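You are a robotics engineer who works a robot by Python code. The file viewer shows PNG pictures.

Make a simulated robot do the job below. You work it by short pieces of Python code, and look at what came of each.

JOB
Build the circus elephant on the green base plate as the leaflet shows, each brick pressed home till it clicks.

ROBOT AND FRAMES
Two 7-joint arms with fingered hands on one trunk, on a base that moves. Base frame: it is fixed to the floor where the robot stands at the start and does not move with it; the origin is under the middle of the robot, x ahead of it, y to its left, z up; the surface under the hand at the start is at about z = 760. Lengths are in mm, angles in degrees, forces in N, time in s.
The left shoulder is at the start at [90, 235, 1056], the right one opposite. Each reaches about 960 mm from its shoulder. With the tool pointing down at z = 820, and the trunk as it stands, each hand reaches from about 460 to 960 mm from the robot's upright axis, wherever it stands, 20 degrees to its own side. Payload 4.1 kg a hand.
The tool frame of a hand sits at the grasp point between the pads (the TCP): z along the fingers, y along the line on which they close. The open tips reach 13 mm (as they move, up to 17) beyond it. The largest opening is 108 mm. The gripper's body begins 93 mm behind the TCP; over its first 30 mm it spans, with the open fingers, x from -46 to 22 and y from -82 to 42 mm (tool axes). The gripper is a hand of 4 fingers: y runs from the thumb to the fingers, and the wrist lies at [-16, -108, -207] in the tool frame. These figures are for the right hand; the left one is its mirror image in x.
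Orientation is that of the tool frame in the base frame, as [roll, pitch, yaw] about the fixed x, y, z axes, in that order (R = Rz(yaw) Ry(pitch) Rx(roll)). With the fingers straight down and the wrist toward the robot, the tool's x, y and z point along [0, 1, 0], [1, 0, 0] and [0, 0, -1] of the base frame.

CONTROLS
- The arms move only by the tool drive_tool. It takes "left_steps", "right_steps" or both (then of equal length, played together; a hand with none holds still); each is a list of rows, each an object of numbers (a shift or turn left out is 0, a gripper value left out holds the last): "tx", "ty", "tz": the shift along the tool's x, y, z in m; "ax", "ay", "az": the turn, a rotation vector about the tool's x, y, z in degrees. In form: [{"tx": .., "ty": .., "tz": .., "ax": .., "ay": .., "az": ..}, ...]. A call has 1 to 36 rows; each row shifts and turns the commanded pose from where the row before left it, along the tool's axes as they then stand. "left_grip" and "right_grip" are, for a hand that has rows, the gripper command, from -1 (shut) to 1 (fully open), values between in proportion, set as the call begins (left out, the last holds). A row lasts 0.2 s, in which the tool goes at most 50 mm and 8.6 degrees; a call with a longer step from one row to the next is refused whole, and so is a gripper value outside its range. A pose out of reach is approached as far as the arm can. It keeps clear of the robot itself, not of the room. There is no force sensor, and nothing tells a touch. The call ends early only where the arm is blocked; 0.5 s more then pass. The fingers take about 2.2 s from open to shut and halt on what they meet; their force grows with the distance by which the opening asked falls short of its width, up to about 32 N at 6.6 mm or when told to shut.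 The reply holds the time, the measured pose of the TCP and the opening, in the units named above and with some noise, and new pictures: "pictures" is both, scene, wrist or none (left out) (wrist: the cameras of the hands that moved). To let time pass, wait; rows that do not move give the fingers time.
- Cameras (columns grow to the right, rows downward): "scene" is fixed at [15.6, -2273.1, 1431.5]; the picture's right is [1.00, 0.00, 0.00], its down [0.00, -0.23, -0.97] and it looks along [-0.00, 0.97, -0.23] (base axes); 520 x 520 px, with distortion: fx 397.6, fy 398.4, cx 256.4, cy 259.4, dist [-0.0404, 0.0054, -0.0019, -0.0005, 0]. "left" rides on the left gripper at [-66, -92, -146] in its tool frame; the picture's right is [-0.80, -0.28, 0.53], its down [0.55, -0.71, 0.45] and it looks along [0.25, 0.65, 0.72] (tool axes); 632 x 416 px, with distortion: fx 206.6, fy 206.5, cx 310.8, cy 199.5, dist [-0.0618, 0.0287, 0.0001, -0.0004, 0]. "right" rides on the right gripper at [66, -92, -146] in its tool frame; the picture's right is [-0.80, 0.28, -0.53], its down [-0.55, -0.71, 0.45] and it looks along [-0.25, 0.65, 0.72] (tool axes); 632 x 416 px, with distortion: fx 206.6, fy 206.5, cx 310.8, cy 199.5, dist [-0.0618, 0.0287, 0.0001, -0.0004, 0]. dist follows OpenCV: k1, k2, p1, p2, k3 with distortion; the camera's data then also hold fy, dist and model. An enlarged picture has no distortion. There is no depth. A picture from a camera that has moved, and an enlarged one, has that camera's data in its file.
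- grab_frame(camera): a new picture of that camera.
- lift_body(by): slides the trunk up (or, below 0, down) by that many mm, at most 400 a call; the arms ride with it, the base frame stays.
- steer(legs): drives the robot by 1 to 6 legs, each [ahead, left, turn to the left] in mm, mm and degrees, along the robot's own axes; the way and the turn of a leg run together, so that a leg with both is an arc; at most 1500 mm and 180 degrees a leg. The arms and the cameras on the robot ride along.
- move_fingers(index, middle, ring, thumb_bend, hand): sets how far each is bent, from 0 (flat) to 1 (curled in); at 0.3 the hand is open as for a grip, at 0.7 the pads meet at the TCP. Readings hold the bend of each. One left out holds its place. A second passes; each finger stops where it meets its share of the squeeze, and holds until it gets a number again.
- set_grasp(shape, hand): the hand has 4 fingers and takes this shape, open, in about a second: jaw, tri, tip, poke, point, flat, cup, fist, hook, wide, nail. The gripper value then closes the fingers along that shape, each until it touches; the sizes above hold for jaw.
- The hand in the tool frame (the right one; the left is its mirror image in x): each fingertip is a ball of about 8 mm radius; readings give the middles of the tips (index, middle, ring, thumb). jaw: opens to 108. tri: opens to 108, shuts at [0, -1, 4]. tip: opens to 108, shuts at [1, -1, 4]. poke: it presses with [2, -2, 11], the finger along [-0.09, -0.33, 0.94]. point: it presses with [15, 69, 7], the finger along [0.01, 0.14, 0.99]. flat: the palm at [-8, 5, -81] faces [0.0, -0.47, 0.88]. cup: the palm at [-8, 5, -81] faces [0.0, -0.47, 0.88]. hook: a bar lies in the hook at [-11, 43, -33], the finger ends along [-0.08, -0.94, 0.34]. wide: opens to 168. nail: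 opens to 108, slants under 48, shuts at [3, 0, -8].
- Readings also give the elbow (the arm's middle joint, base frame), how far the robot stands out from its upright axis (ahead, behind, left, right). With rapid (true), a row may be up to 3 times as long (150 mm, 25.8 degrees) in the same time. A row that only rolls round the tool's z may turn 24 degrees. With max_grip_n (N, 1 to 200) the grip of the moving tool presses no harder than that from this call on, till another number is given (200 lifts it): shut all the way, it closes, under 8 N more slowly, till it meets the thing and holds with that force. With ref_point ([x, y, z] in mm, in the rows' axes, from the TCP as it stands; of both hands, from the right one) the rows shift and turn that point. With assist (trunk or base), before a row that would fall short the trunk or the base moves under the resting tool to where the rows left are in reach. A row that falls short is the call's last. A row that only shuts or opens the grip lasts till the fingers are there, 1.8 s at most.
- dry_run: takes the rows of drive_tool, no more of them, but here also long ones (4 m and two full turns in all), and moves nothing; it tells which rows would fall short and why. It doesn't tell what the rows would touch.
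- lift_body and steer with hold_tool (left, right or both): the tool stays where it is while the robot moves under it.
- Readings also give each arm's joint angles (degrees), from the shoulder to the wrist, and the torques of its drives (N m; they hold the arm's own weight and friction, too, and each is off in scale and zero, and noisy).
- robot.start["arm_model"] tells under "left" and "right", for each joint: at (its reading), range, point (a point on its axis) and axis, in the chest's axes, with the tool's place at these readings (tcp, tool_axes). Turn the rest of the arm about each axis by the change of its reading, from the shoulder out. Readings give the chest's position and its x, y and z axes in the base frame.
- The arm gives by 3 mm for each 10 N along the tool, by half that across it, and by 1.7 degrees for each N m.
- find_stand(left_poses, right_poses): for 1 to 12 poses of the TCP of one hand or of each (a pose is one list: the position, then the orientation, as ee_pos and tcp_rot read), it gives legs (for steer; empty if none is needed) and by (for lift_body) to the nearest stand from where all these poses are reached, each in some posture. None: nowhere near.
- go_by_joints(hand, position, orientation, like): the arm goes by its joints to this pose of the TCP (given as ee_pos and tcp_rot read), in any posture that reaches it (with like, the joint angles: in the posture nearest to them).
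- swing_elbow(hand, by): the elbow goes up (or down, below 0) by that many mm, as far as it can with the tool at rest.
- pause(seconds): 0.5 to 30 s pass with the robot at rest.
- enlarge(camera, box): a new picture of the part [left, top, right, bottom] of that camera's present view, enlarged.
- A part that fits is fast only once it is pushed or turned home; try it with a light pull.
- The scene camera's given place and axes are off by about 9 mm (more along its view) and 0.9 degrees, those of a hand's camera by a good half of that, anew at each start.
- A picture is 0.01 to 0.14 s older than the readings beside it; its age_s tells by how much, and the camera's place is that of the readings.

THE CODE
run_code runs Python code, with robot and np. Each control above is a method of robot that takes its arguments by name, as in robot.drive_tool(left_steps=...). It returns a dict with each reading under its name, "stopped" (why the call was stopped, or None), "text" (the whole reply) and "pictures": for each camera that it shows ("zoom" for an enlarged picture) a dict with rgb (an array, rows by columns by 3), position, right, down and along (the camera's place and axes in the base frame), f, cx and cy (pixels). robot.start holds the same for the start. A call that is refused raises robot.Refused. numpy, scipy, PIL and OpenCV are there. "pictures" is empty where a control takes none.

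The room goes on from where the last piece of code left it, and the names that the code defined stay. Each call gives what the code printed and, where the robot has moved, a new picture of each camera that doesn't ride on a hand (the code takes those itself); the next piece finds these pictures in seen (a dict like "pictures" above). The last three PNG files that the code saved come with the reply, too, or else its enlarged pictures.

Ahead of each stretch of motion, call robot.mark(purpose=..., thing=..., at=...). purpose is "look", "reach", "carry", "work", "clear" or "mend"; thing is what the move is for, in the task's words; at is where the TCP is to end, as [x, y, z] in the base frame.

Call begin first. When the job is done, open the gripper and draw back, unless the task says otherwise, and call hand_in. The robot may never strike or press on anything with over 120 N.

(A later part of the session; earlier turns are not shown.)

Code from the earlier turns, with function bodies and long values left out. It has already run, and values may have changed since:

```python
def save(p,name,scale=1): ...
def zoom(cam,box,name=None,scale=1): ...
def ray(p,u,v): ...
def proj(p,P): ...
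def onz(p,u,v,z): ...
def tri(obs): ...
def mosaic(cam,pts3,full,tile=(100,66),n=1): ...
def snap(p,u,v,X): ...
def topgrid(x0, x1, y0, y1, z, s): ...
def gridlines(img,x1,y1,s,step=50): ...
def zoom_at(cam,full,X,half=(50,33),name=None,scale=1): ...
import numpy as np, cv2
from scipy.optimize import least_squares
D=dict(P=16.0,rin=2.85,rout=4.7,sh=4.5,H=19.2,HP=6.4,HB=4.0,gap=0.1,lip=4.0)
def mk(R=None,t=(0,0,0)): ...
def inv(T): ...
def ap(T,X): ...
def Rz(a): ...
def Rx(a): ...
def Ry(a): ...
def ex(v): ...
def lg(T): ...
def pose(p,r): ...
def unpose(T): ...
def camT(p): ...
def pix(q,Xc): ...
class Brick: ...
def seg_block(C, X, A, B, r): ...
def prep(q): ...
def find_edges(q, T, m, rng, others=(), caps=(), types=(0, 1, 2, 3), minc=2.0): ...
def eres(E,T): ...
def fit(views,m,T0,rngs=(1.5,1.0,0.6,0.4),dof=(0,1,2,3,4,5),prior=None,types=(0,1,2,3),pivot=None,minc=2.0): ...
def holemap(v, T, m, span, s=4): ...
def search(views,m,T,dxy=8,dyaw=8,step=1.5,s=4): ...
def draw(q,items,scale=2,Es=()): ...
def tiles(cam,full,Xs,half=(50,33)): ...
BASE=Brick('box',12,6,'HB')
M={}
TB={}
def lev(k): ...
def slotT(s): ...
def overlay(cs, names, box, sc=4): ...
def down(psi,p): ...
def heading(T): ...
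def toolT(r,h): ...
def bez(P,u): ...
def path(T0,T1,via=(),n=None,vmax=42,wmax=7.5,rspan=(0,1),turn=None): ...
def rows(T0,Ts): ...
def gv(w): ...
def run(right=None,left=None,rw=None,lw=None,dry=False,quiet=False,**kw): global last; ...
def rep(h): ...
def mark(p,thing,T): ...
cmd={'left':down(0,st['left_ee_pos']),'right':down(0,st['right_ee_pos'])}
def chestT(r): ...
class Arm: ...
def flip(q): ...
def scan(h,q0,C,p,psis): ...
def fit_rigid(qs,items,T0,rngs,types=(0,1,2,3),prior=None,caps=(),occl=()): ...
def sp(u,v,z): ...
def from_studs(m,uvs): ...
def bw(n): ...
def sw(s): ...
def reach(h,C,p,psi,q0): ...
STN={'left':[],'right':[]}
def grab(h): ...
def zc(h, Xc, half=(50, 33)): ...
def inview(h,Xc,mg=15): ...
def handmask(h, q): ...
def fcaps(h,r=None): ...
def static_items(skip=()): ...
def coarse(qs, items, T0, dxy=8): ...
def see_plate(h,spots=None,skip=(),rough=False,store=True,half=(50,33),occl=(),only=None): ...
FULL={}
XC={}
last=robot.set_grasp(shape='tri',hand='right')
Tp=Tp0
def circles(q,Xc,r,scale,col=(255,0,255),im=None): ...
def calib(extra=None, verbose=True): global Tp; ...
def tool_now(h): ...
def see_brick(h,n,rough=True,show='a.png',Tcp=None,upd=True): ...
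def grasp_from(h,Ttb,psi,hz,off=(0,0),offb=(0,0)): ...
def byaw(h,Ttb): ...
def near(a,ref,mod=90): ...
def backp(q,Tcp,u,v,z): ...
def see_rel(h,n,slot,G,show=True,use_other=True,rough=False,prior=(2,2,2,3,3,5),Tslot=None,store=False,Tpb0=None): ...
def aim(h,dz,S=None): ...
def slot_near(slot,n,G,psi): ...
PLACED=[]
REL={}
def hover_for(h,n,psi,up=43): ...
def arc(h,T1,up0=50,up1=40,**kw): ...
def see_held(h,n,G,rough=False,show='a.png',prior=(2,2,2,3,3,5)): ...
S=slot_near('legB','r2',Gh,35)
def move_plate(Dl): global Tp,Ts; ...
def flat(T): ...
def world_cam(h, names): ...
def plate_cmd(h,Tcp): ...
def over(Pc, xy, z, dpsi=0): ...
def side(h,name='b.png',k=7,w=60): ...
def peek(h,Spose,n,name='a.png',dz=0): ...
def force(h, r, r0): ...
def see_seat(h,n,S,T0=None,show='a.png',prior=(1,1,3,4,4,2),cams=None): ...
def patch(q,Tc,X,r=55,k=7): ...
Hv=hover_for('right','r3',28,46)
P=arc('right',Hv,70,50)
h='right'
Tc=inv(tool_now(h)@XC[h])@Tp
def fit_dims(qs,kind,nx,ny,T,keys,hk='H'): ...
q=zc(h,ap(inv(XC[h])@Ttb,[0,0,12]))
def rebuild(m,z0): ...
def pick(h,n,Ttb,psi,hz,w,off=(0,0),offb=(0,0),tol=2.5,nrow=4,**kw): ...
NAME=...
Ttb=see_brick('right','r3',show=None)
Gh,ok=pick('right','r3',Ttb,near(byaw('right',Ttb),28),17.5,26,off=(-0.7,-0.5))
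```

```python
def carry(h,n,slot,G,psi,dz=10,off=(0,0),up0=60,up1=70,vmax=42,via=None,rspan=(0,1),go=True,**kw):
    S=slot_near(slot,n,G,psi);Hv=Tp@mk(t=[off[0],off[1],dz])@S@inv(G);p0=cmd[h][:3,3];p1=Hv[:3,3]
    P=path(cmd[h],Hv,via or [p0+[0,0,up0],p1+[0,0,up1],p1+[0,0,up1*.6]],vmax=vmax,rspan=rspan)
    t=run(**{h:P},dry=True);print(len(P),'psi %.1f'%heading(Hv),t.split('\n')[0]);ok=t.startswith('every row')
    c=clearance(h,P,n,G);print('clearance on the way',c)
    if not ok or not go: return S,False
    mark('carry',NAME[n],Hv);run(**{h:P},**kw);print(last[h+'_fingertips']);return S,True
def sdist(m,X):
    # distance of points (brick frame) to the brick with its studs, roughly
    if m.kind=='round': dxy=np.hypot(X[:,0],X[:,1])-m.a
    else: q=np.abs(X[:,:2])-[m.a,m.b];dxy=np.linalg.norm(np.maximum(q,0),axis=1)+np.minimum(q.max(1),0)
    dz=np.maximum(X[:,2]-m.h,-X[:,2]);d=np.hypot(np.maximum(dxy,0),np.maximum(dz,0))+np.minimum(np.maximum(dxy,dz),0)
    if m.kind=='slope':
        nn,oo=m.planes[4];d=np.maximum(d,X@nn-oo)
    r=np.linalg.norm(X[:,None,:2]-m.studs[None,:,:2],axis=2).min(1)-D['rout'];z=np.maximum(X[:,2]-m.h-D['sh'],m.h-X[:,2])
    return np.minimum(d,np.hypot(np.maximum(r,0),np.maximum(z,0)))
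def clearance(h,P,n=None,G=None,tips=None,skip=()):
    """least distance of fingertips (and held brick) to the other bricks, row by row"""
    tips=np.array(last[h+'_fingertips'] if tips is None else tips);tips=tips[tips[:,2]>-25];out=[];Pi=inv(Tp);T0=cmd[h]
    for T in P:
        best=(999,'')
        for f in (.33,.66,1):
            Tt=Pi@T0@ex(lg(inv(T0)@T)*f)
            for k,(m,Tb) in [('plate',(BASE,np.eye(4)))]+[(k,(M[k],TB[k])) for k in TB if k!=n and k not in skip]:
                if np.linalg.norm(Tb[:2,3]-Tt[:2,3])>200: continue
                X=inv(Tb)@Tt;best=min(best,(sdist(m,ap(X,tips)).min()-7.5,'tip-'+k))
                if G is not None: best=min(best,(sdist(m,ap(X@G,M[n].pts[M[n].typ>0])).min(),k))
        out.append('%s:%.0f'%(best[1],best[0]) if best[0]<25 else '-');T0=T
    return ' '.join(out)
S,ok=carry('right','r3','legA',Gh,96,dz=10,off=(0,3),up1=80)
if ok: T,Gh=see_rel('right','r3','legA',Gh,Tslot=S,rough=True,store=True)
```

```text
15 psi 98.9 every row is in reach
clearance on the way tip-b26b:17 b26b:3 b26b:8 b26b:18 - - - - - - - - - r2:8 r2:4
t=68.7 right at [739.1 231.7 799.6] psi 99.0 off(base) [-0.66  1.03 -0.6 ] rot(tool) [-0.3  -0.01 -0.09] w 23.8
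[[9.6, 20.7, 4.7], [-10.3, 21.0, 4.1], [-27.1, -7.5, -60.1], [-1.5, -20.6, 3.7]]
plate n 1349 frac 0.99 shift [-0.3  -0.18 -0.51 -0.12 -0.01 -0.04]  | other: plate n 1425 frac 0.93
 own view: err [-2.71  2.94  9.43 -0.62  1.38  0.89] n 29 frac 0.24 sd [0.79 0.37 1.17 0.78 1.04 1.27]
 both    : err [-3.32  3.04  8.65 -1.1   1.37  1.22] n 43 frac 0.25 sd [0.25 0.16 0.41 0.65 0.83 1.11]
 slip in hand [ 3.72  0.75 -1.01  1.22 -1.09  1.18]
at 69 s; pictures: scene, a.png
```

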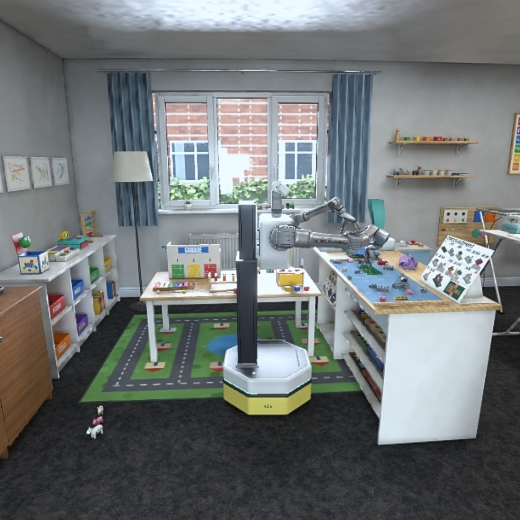

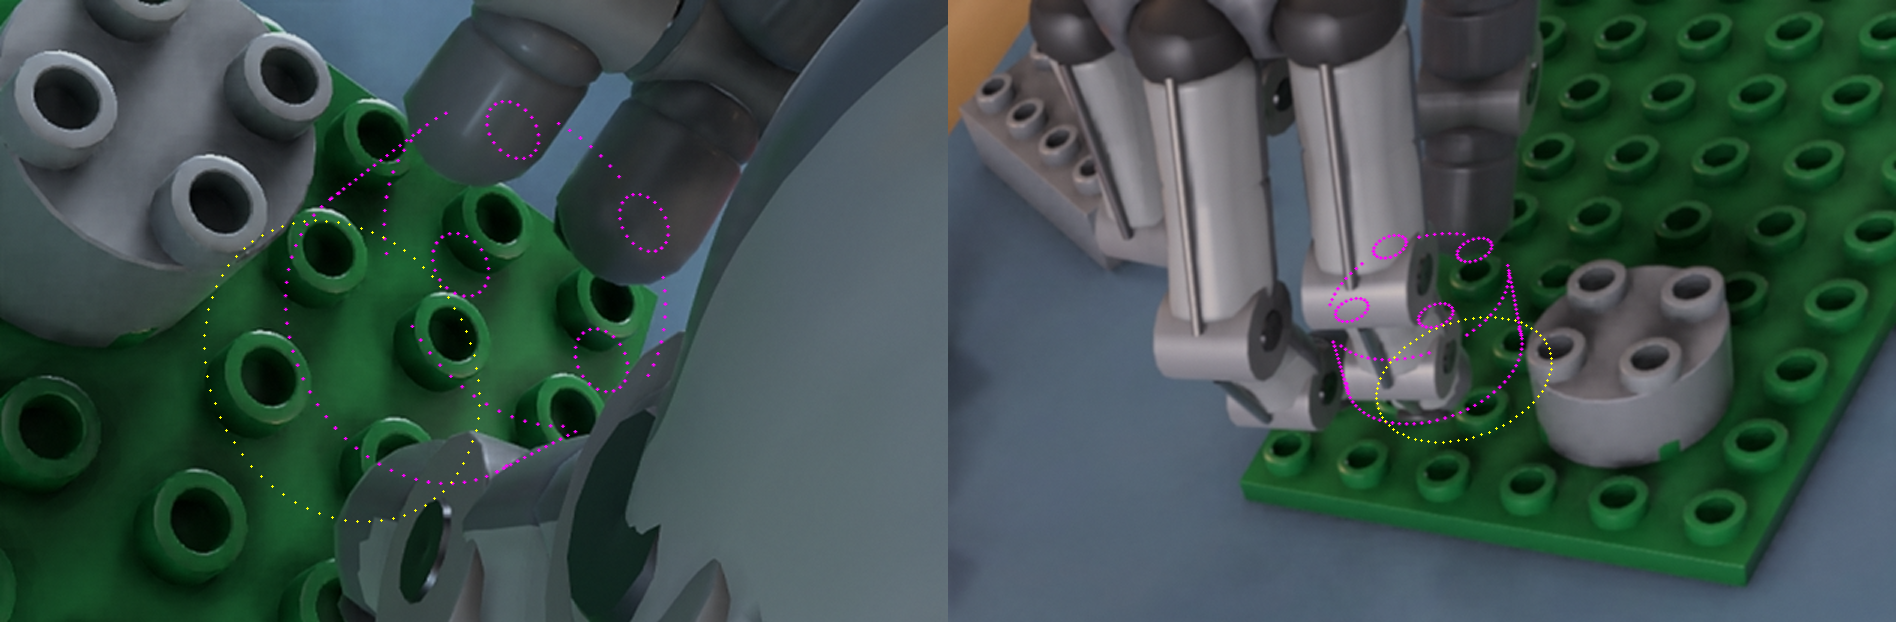

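```python
STN['right'][-1]['skip']=False
qs=zoom('scene',[350,240,450,340],'a.png',2);save(grab('right'),'b.png',2);save(grab('left'),'c.png',2)
```

```text
at 69 s; pictures: a.png, b.png, c.png
```

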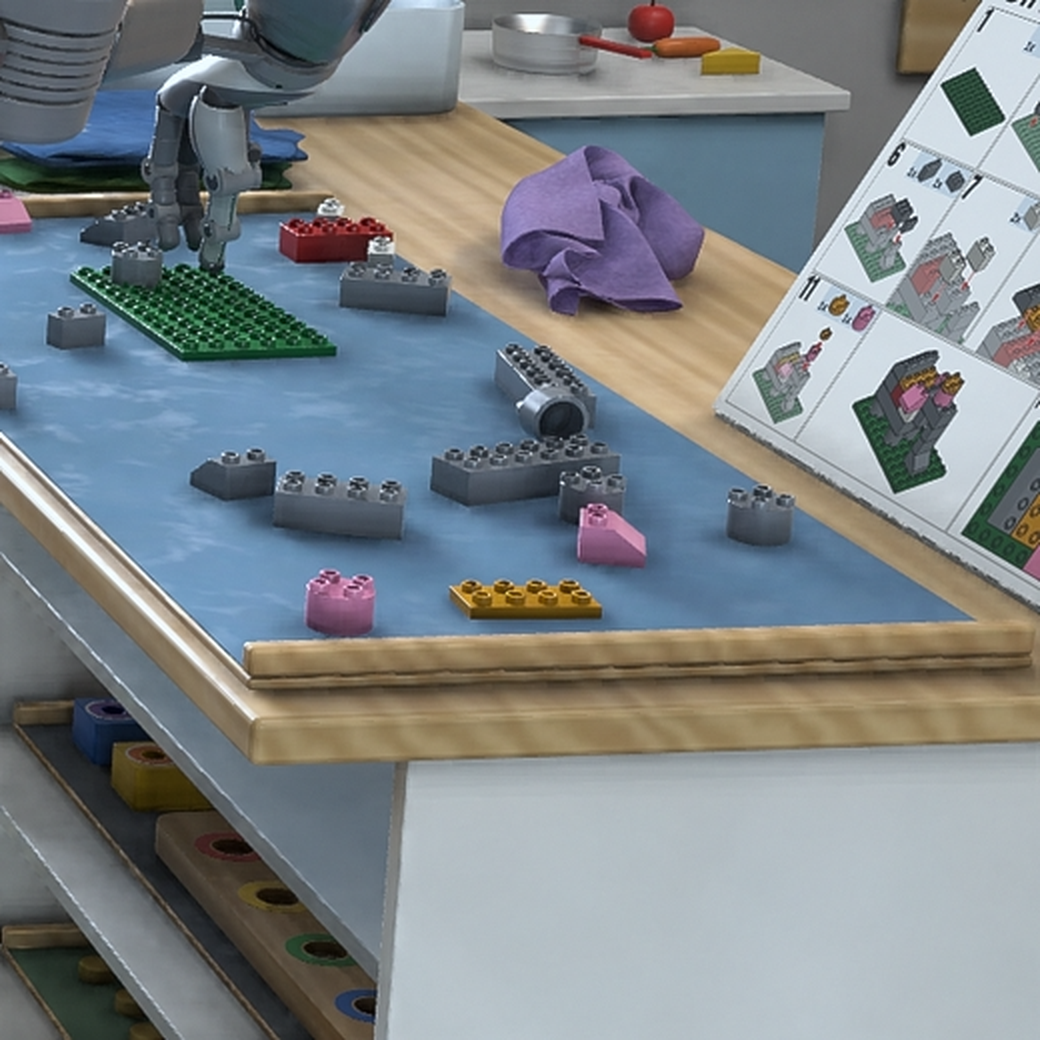

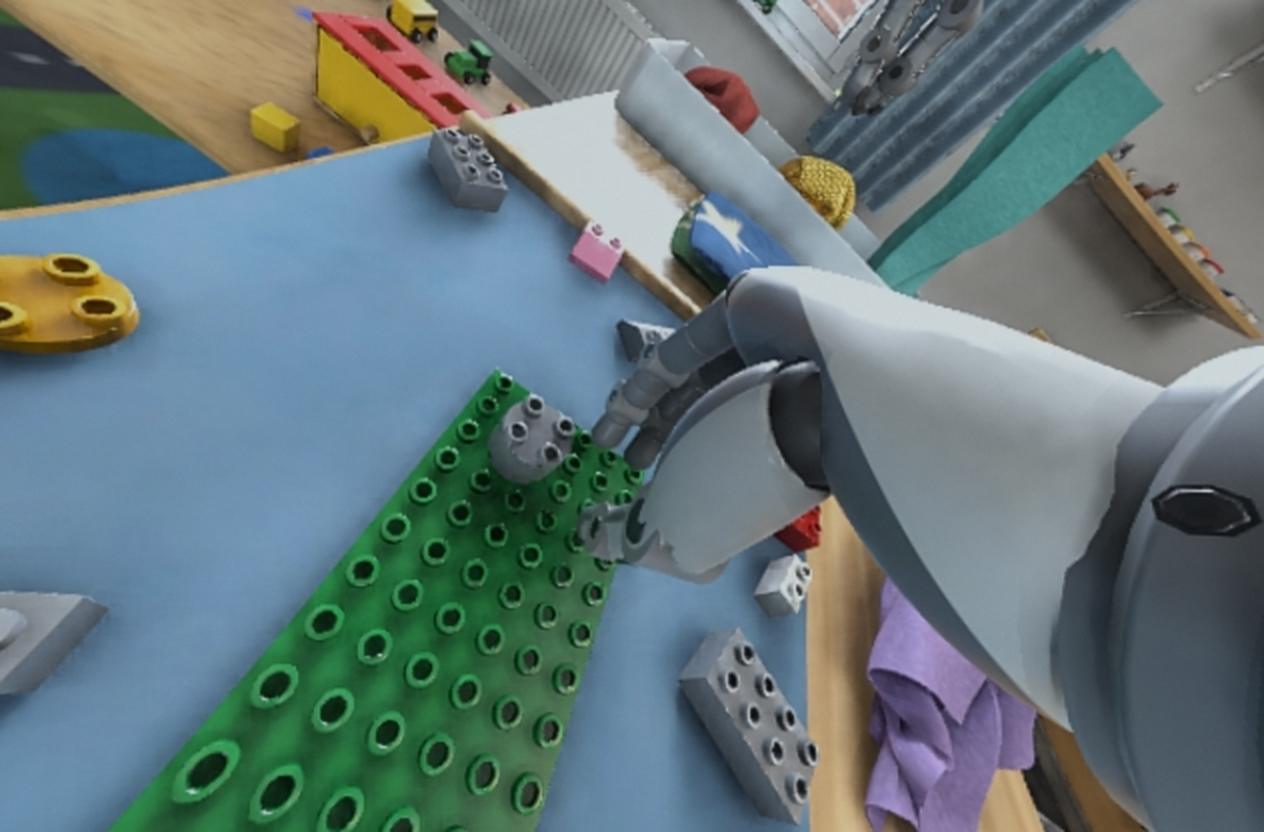

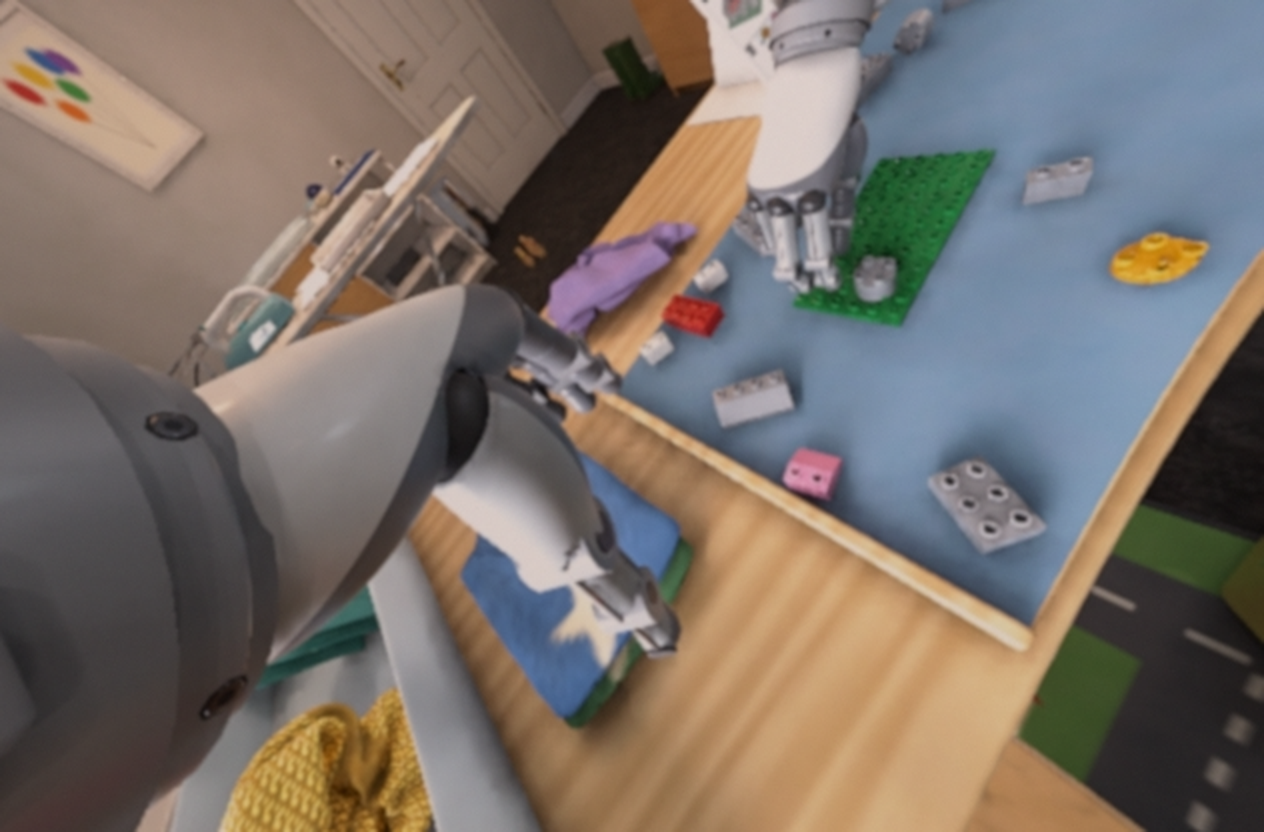

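```python
Hv=hover_for('right','r3',28,46);p0=cmd['right'][:3,3];P=path(cmd['right'],Hv,[p0+[0,0,80],p0+[0,0,70],Hv[:3,3]+[0,0,50]])
print(len(P),run(P,dry=True)[:22],clearance('right',P))
mark('mend',NAME['r3'],Hv)
run(P,rw=48);print(last['right_fingertips'])
Ttb=see_brick('right','r3');print('brick in tool',unpose(Ttb))
Tc=inv(tool_now('right')@XC['right'])@Tp;_=see_brick('right','b26b',show=None)
```

```text
15 every row is in reach
 tip-r2:10 tip-r2:23 - - - - - - - - - - - tip-r3:23 tip-r3:12
t=72.2 right at [ 819.7 -243.3  813.7] psi 28.2 off(base) [-0.73 -1.66  1.12] rot(tool) [-0.1  0.  -0.2] w 46.9
[[8.9, 31.7, 4.6], [-9.7, 31.0, 4.5], [-27.1, -7.5, -60.1], [-3.7, -31.8, 3.0]]
r3 n 175 rms 0.33 frac 0.92 vs predicted [ 1.02  6.37  0.31 -0.01  0.02  1.42] sd [0.22 0.11 0.4  0.17 0.17 0.35]
brick in tool [   7.87    2.42   45.81 -180.     -0.12   88.29]
b26b n 625 rms 0.48 frac 0.92 vs predicted [-0.48 -0.49 -0.36 -0.01  0.09  0.07] sd [0.1  0.03 0.18 0.13 0.12 0.05]
at 72 s; pictures: scene, a.png
```

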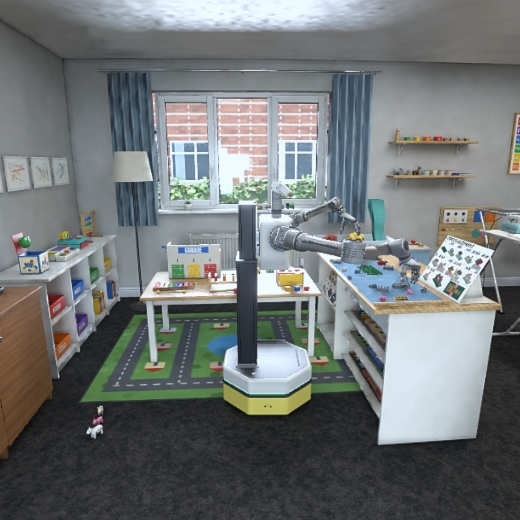

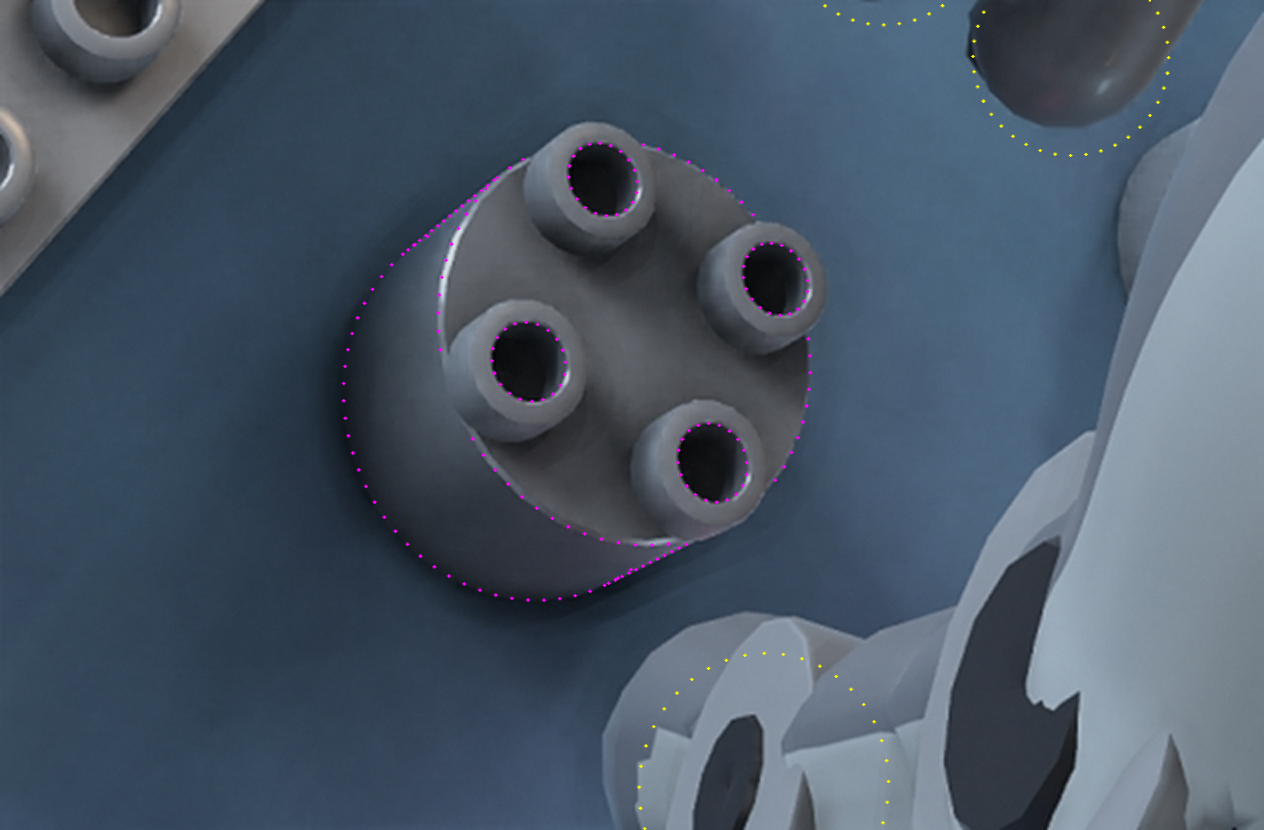

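```python
Gh,ok=pick('right','r3',Ttb,near(byaw('right',Ttb),28),17.5,22,off=(-0.3,-0.5),max_grip_n=7)
print(last['right_bend'])
```

```text
t=73.4 right at [ 818.8 -235.   785.1] psi 29.6 off(base) [ 0.22 -0.94  0.83] rot(tool) [-0.    0.1   0.11] w 46.9
r3 n 164 rms 0.35 frac 0.96 vs predicted [ 0.67  0.17  1.13 -0.02  0.03  0.05] sd [0.2  0.13 0.33 0.16 0.17 0.34]
brick in tool [  0.33  -0.14  17.05 179.89  -0.06  89.72] off [ 0.03 -0.64 -0.45]
t=75.1 right at [ 818.7 -235.   785.3] psi 29.6 off(base) [ 0.12 -0.94  1.03] rot(tool) [-0.    0.1   0.11] w 22.8
[[9.6, 17.5, 4.2], [-9.9, 17.8, 4.6], [-26.9, -6.6, -64.6], [0.0, -17.8, 3.1]]
r3 in tool [  -0.11    1.69   16.43 -179.31   -3.51   87.32] n 73 frac 0.89 slip [ 1.82 -0.45  0.62  0.73  3.47  2.38]
[0.63, 0.62, 0.99, 0.62]
at 75 s; pictures: scene, b.png, a.png
```

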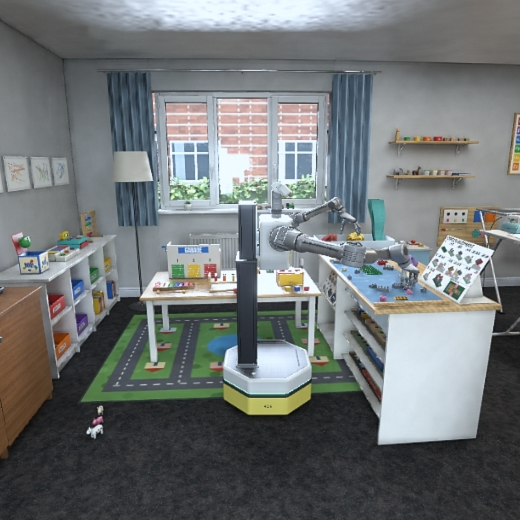

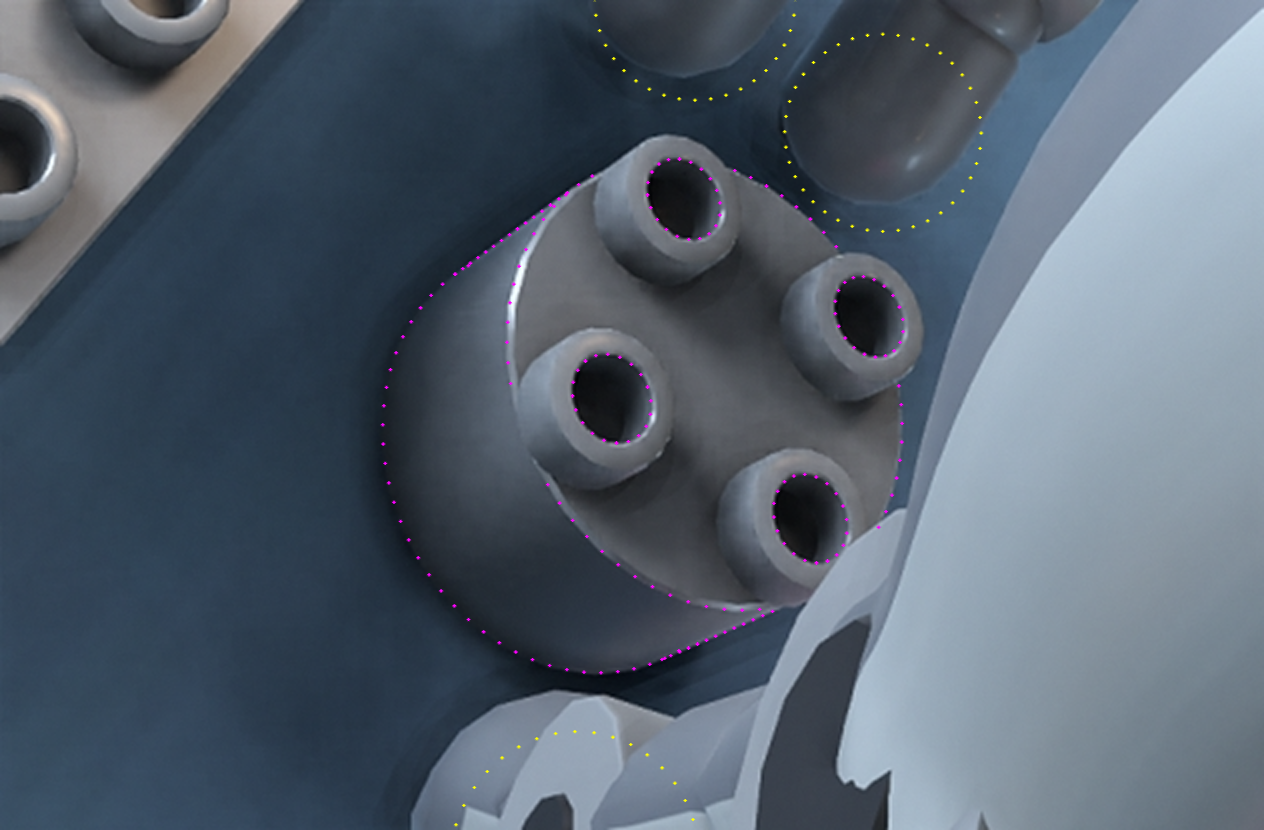

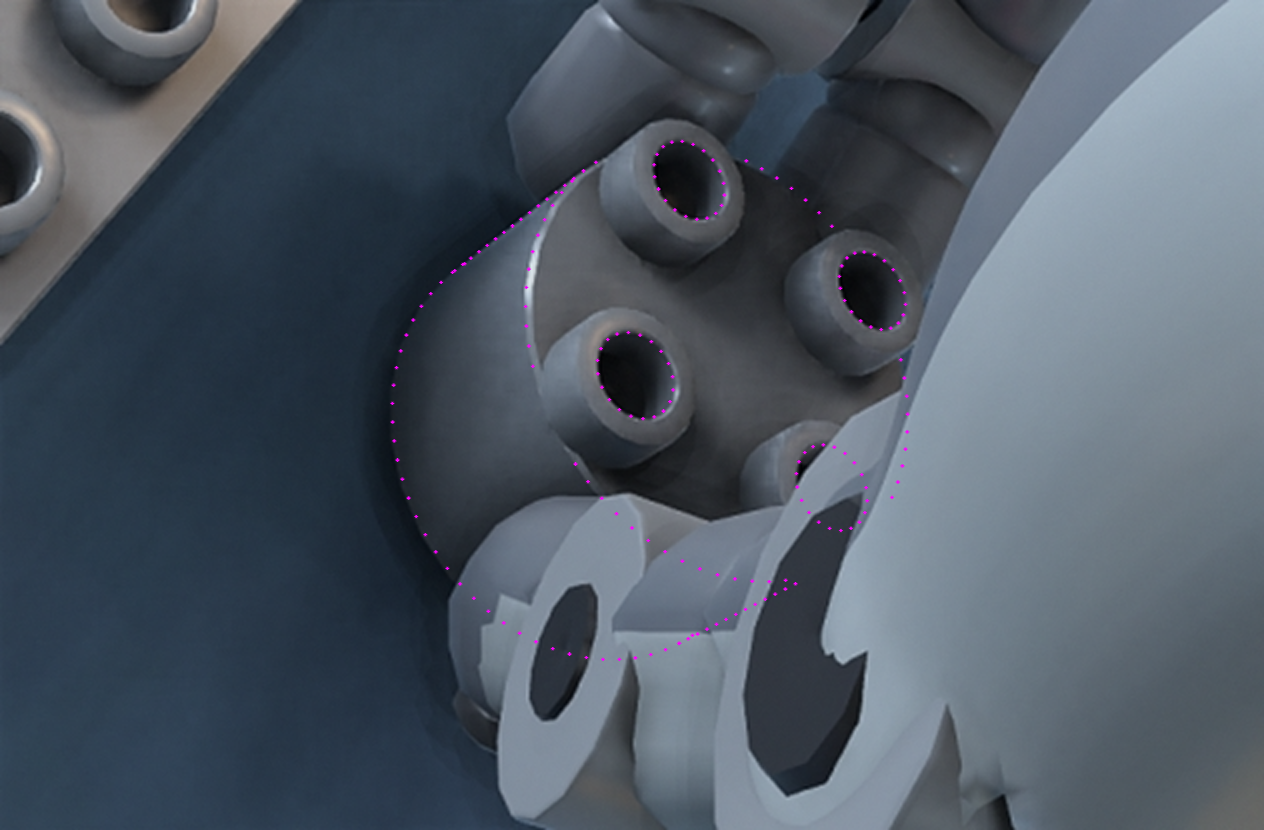

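```python
def lift(h,n,G,dz=32,nrow=4,side=(0,0),**kw):
    A=mk(t=[side[0],side[1],dz])@cmd[h];mark('carry',NAME[n],A)
    run(**{h:path(cmd[h],A,[cmd[h][:3,3]+[0,0,dz*.7]],n=nrow)},**kw);print(last[h+'_fingertips'])
    G2,inf=see_held(h,n,G);return G2,inf['frac']>0.55
Gh,ok=lift('right','r3',Gh)
```

```text
t=76.4 right at [ 819.6 -233.6  817.9] psi 29.6 off(base) [1.02 0.46 1.63] rot(tool) [-0.    0.2   0.11] w 21.2
[[9.6, 17.5, 4.2], [-8.6, 18.4, 4.2], [-26.8, -7.4, -64.1], [-1.1, -18.5, 2.5]]
r3 in tool [   0.34    1.26   16.45 -179.09   -2.44   85.18] n 81 frac 0.88 slip [-0.41  0.47 -0.05  0.11 -1.04  2.15]
at 76 s; pictures: scene, a.png
```

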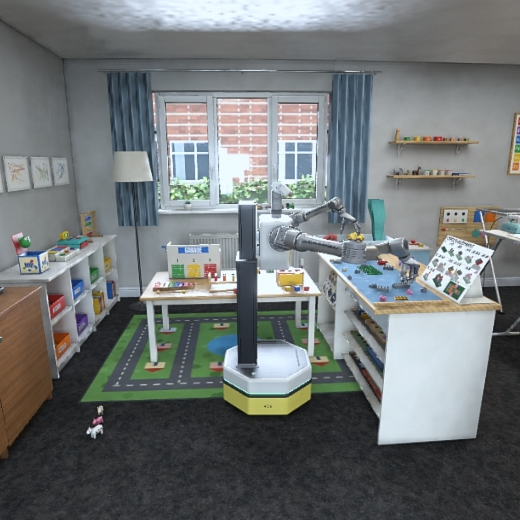

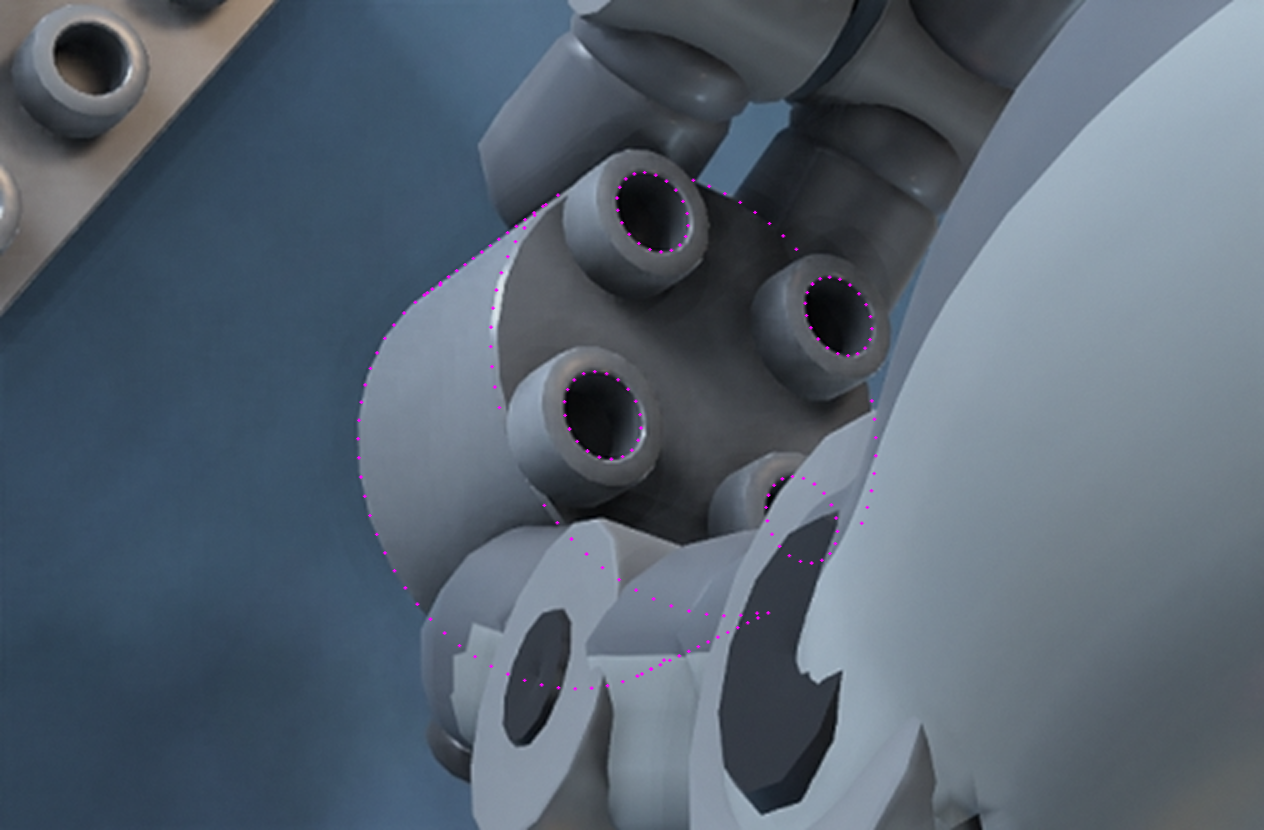

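```python
S,ok=carry('right','r3','legA',Gh,96,dz=10,off=(0,3),up0=25,up1=70,vmax=40)
if ok: T,Gh=see_rel('right','r3','legA',Gh,Tslot=S,rough=True,store=True)
```

```text
15 psi 91.5 every row is in reach
clearance on the way b26b:20 b26b:19 b26b:24 - - - - - - - - - r2:24 r2:7 r2:4
t=80.1 right at [737.  231.8 801.7] psi 91.7 off(base) [-0.23  0.16  1.97] rot(tool) [-0.34 -0.19 -0.27] w 18.9
[[8.8, 17.6, 3.4], [-8.6, 17.4, 4.6], [-27.0, -8.2, -61.7], [-1.5, -20.4, 2.9]]
plate n 1366 frac 0.97 shift [ 0.41 -0.72  0.6  -0.04 -0.01  0.06]  | other: plate n 1359 frac 0.92
 own view: err [ 1.18  4.   10.42 -0.18  1.17  0.19] n 89 frac 0.89 sd [0.42 0.29 0.67 0.35 0.47 0.46]
 both    : err [ 0.69  4.27  9.69 -0.34  1.26  0.24] n 138 frac 0.89 sd [0.12 0.09 0.2  0.32 0.48 0.49]
 slip in hand [-0.28 -0.4  -0.97  0.56 -0.95  0.13]
at 80 s; pictures: scene, a.png
```

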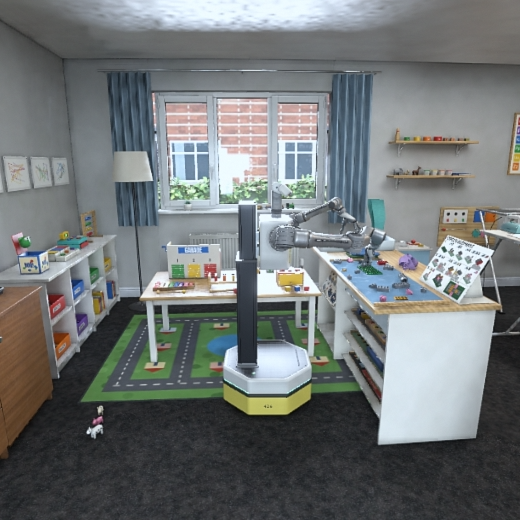

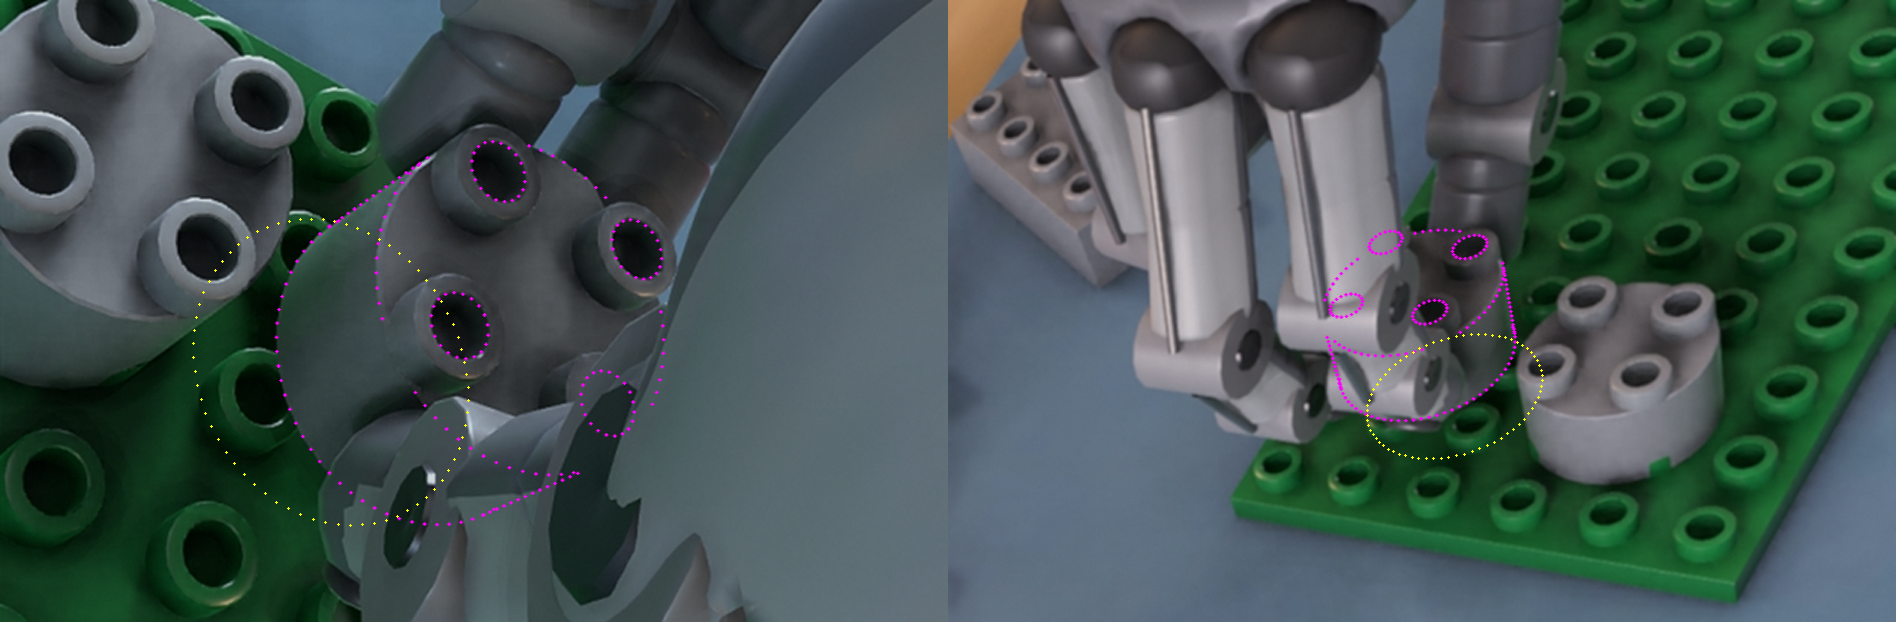

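```python
def lower(h,n,slot,dz,nrow=4,bias=(0,0),show=True,**kw):
    S=REL['S'];A=aim(h,dz,mk(t=[bias[0],bias[1],0])@S);p0=cmd[h][:3,3];p1=A[:3,3];mark('carry',NAME[n],A)
    run(**{h:path(cmd[h],A,[np.r_[p1[:2],p0[2]*.7+p1[2]*.3]]*2,n=nrow,rspan=(0,.7))});print(last[h+'_fingertips'])
    return see_rel(h,n,slot,REL['G'],Tslot=S,show=show,**kw)
T,Gh=lower('right','r3','legA',5.6,nrow=3,show='b.png')
if np.hypot(*REL['e'][:2])<1.5: T,Gh=lower('right','r3','legA',1.0,nrow=3)
```

```text
t=81.0 right at [730.9 233.1 796.2] psi 91.5 off(base) [-1.85  0.88  0.52] rot(tool) [-0.26  0.05 -0.28] w 18.9
[[8.8, 17.6, 3.4], [-8.6, 17.4, 4.6], [-27.0, -8.2, -61.7], [-1.5, -20.4, 2.9]]
plate n 1203 frac 0.96 shift [-0.97 -2.04 -0.23 -0.09 -0.05 -0.04]  | other: plate n 1246 frac 0.92
 own view: err [ 0.29 -0.31  5.69  0.07 -0.05  0.19] n 70 frac 0.88 sd [0.42 0.31 0.68 0.55 0.62 0.48]
 both    : err [ 0.04 -0.19  5.33 -0.05  0.04  0.19] n 106 frac 0.85 sd [0.14 0.11 0.22 0.52 0.64 0.48]
 slip in hand [-0.02  0.02  0.09 -0.07 -0.02  0.  ]
t=82.1 right at [732.9 232.1 792.5] psi 91.0 off(base) [-0.   -0.17  1.15] rot(tool) [ 0.1  -0.01  0.03] w 22.1
[[9.3, 19.1, 4.0], [-8.8, 20.1, 4.9], [-27.0, -8.2, -61.7], [-0.5, -21.5, 4.0]]
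plate n 1135 frac 0.96 shift [ 0.18 -1.09 -1.04 -0.08 -0.07 -0.04]  | other: plate n 1210 frac 0.92
 own view: err [ 0.39 -0.23  3.38 -0.6  -0.18  0.18] n 81 frac 0.86 sd [0.41 0.29 0.64 0.53 0.66 0.45]
 both    : err [ 0.14 -0.13  3.09 -0.7  -0.01  0.18] n 121 frac 0.87 sd [0.13 0.1  0.2  0.53 0.65 0.45]
 slip in hand [-0.04 -0.11  0.17  0.65 -0.34  0.49]
at 82 s; pictures: scene, b.png, a.png
```

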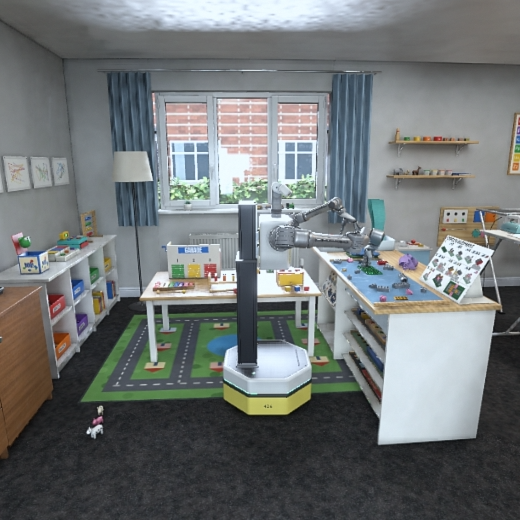

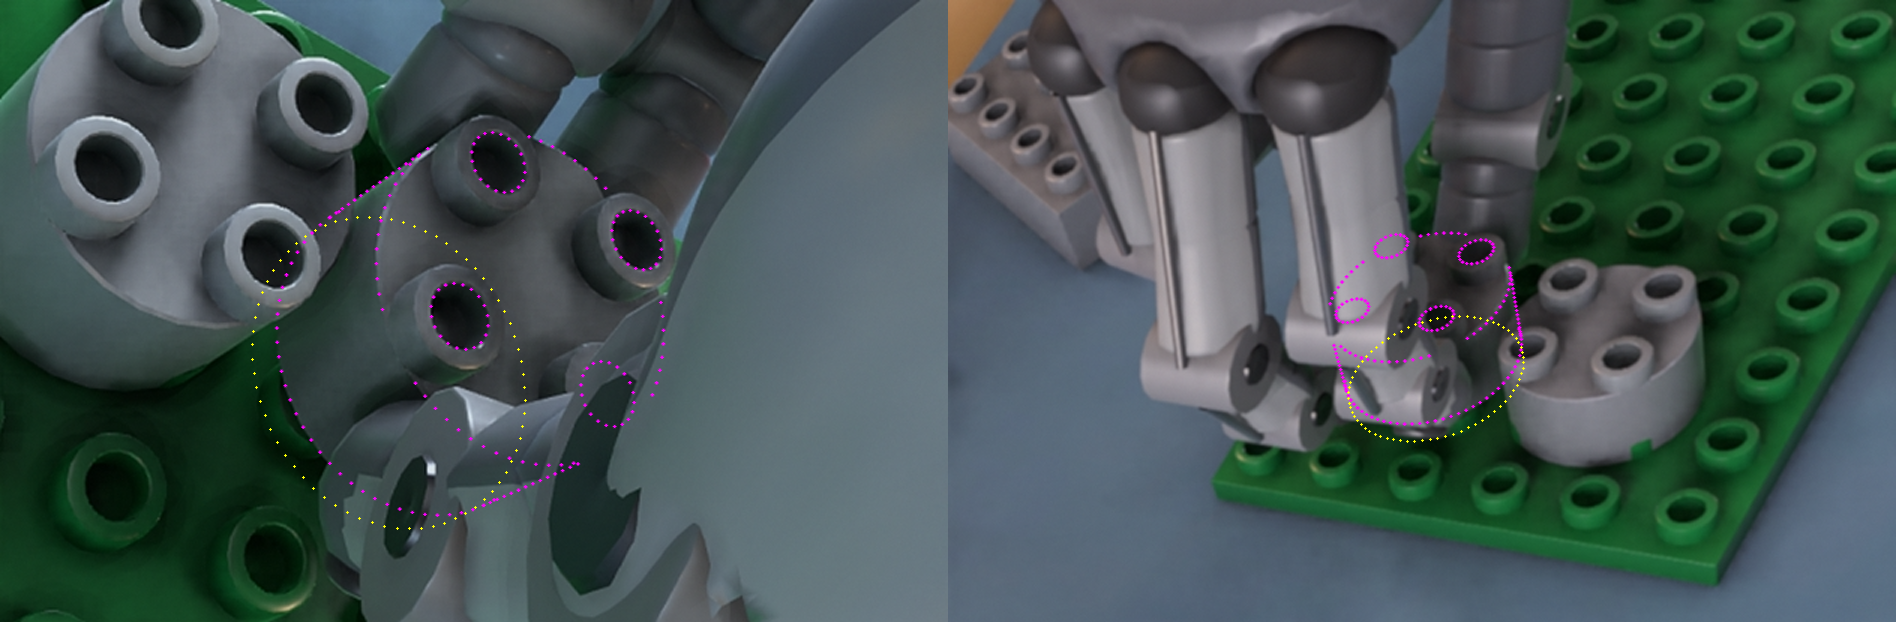

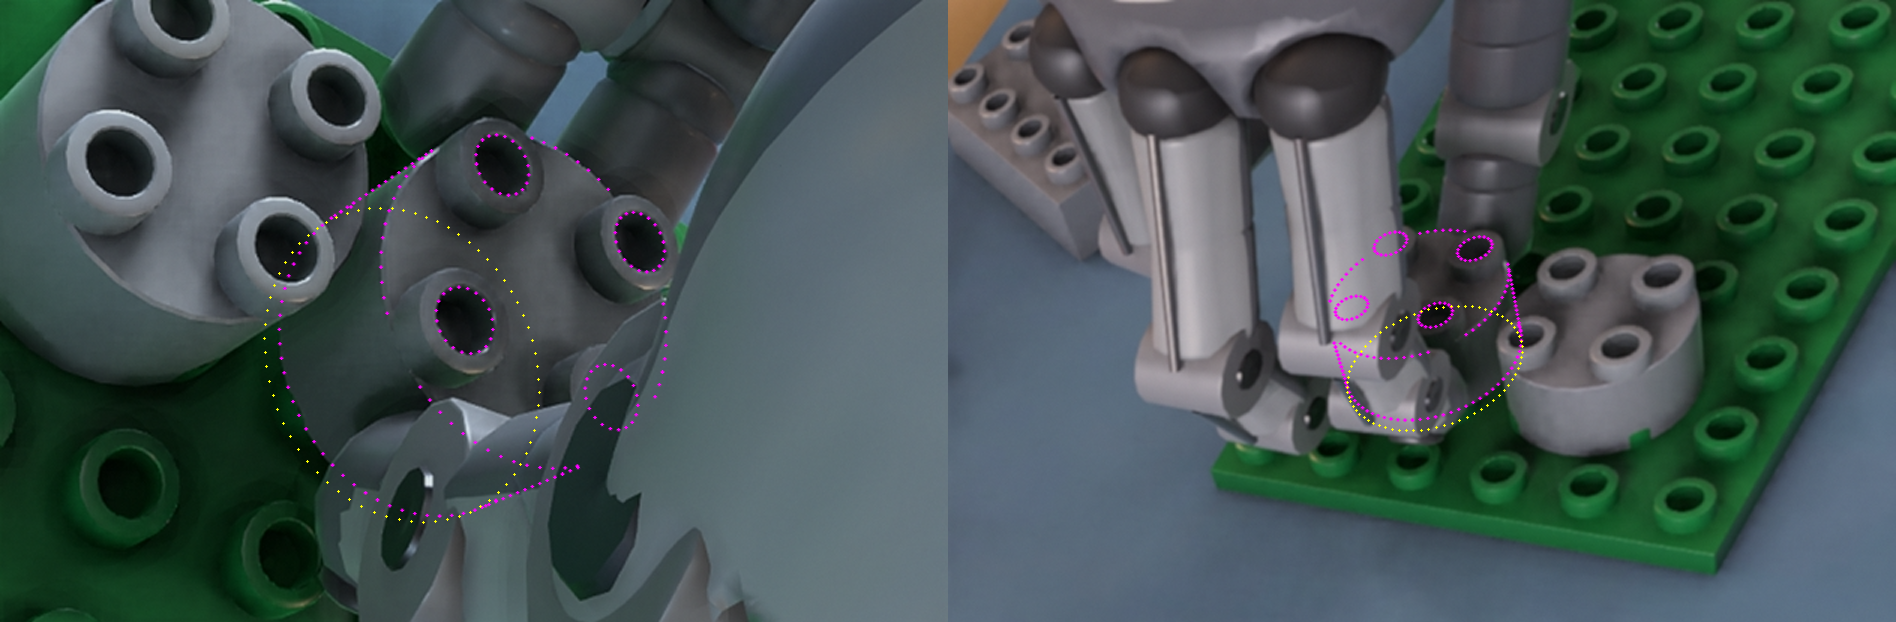

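```python
def release(h,n,wopen,xy,dpsi,up=18.5,wait=2,ztop=None):
    """open, rise above the studs of the set brick, over the point to press"""
    Pc=plate_cmd(h,REL['Tc']);S=REL['S'];zt=S[2,3]+M[n].h+D['sh'] if ztop is None else ztop;REL.update(Pc=Pc,zt=zt)
    A=over(Pc,xy,zt+up,dpsi);p0=cmd[h][:3,3];mark('work',NAME[n]+': press home',A)
    run(**{h:[cmd[h]]*wait+path(cmd[h],A,[np.r_[p0[:2],A[2,3]]]*3,n=4,rspan=(.5,1)),h[0]+'w':wopen})
def press(h,n,xy,dpsi,depth=2.0,w=3,wait=3,nrow=6,up=None,**kw):
    Pc,zt=REL['Pc'],REL['zt'];A=over(Pc,xy,zt-depth,dpsi);mark('work',NAME[n]+': press home',A);r0=last
    P=[cmd[h]]*wait+path(cmd[h],A,n=nrow)
    run(**{h:P},**({h[0]+'w':w} if w is not None else {}),**kw);print(last[h+'_fingertips'],'F',force(h,last,r0))
def txy(c,dpsi,back=1.5,side=0):
    # TCP over c, drawn back toward the thumb
    return np.array(c[:2],float)+Rz(dpsi)[:2,:2]@[side,-back]
xy=txy(S[:3,3],90)
release('right','r3',40,xy,90)
Tb=see_seat('right','r3',S,show='b.png')
if np.hypot(*(Tb[:2,3]-S[:2,3]))<1.0:
    REL['Pc']=plate_cmd('right',REL['Tc']);press('right','r3',xy,90);Tb=see_seat('right','r3',S)
```

```text
t=84.4 right at [732.8 231.8 814. ] psi 96.3 off(base) [-0.92 -0.4   0.96] rot(tool) [ 0.    0.   -0.04] w 38.0
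  right plate n 1188 frac 0.97 shift [-0.1  -1.34  0.68 -0.07 -0.01 -0.1 ]
  left plate n 2057 frac 0.91 shift [ 0.04  0.6  -1.6   0.06  0.22  0.12]
r3 seat err [ 0.04 -0.01  3.   -0.6  -0.05  0.27] n 186 frac 0.90 sd [0.1  0.08 0.16 0.42 0.46 0.37]
t=87.9 right at [731.6 233.9 806.5] psi 96.5 off(base) [-2.27  2.22 12.12] rot(tool) [-0.4  -0.4  -0.45] w 3.0
[[8.4, 9.0, 4.1], [-9.9, 7.6, 3.4], [-27.0, -6.7, -59.9], [0.6, -11.1, 4.6]] F [  0.67  -2.73 -20.78]
  right plate n 1117 frac 0.97 shift [ 0.49 -1.77  0.03 -0.08 -0.07 -0.04]
  left plate n 1968 frac 0.91 shift [-0.23  1.3  -1.12  0.06  0.18  0.12]
r3 seat err [ 0.04  0.06 -0.43 -0.17 -0.3   0.  ] n 65 frac 0.69 sd [0.25 0.13 0.23 0.79 1.39 2.  ]
at 88 s; pictures: scene, b.png, a.png
```

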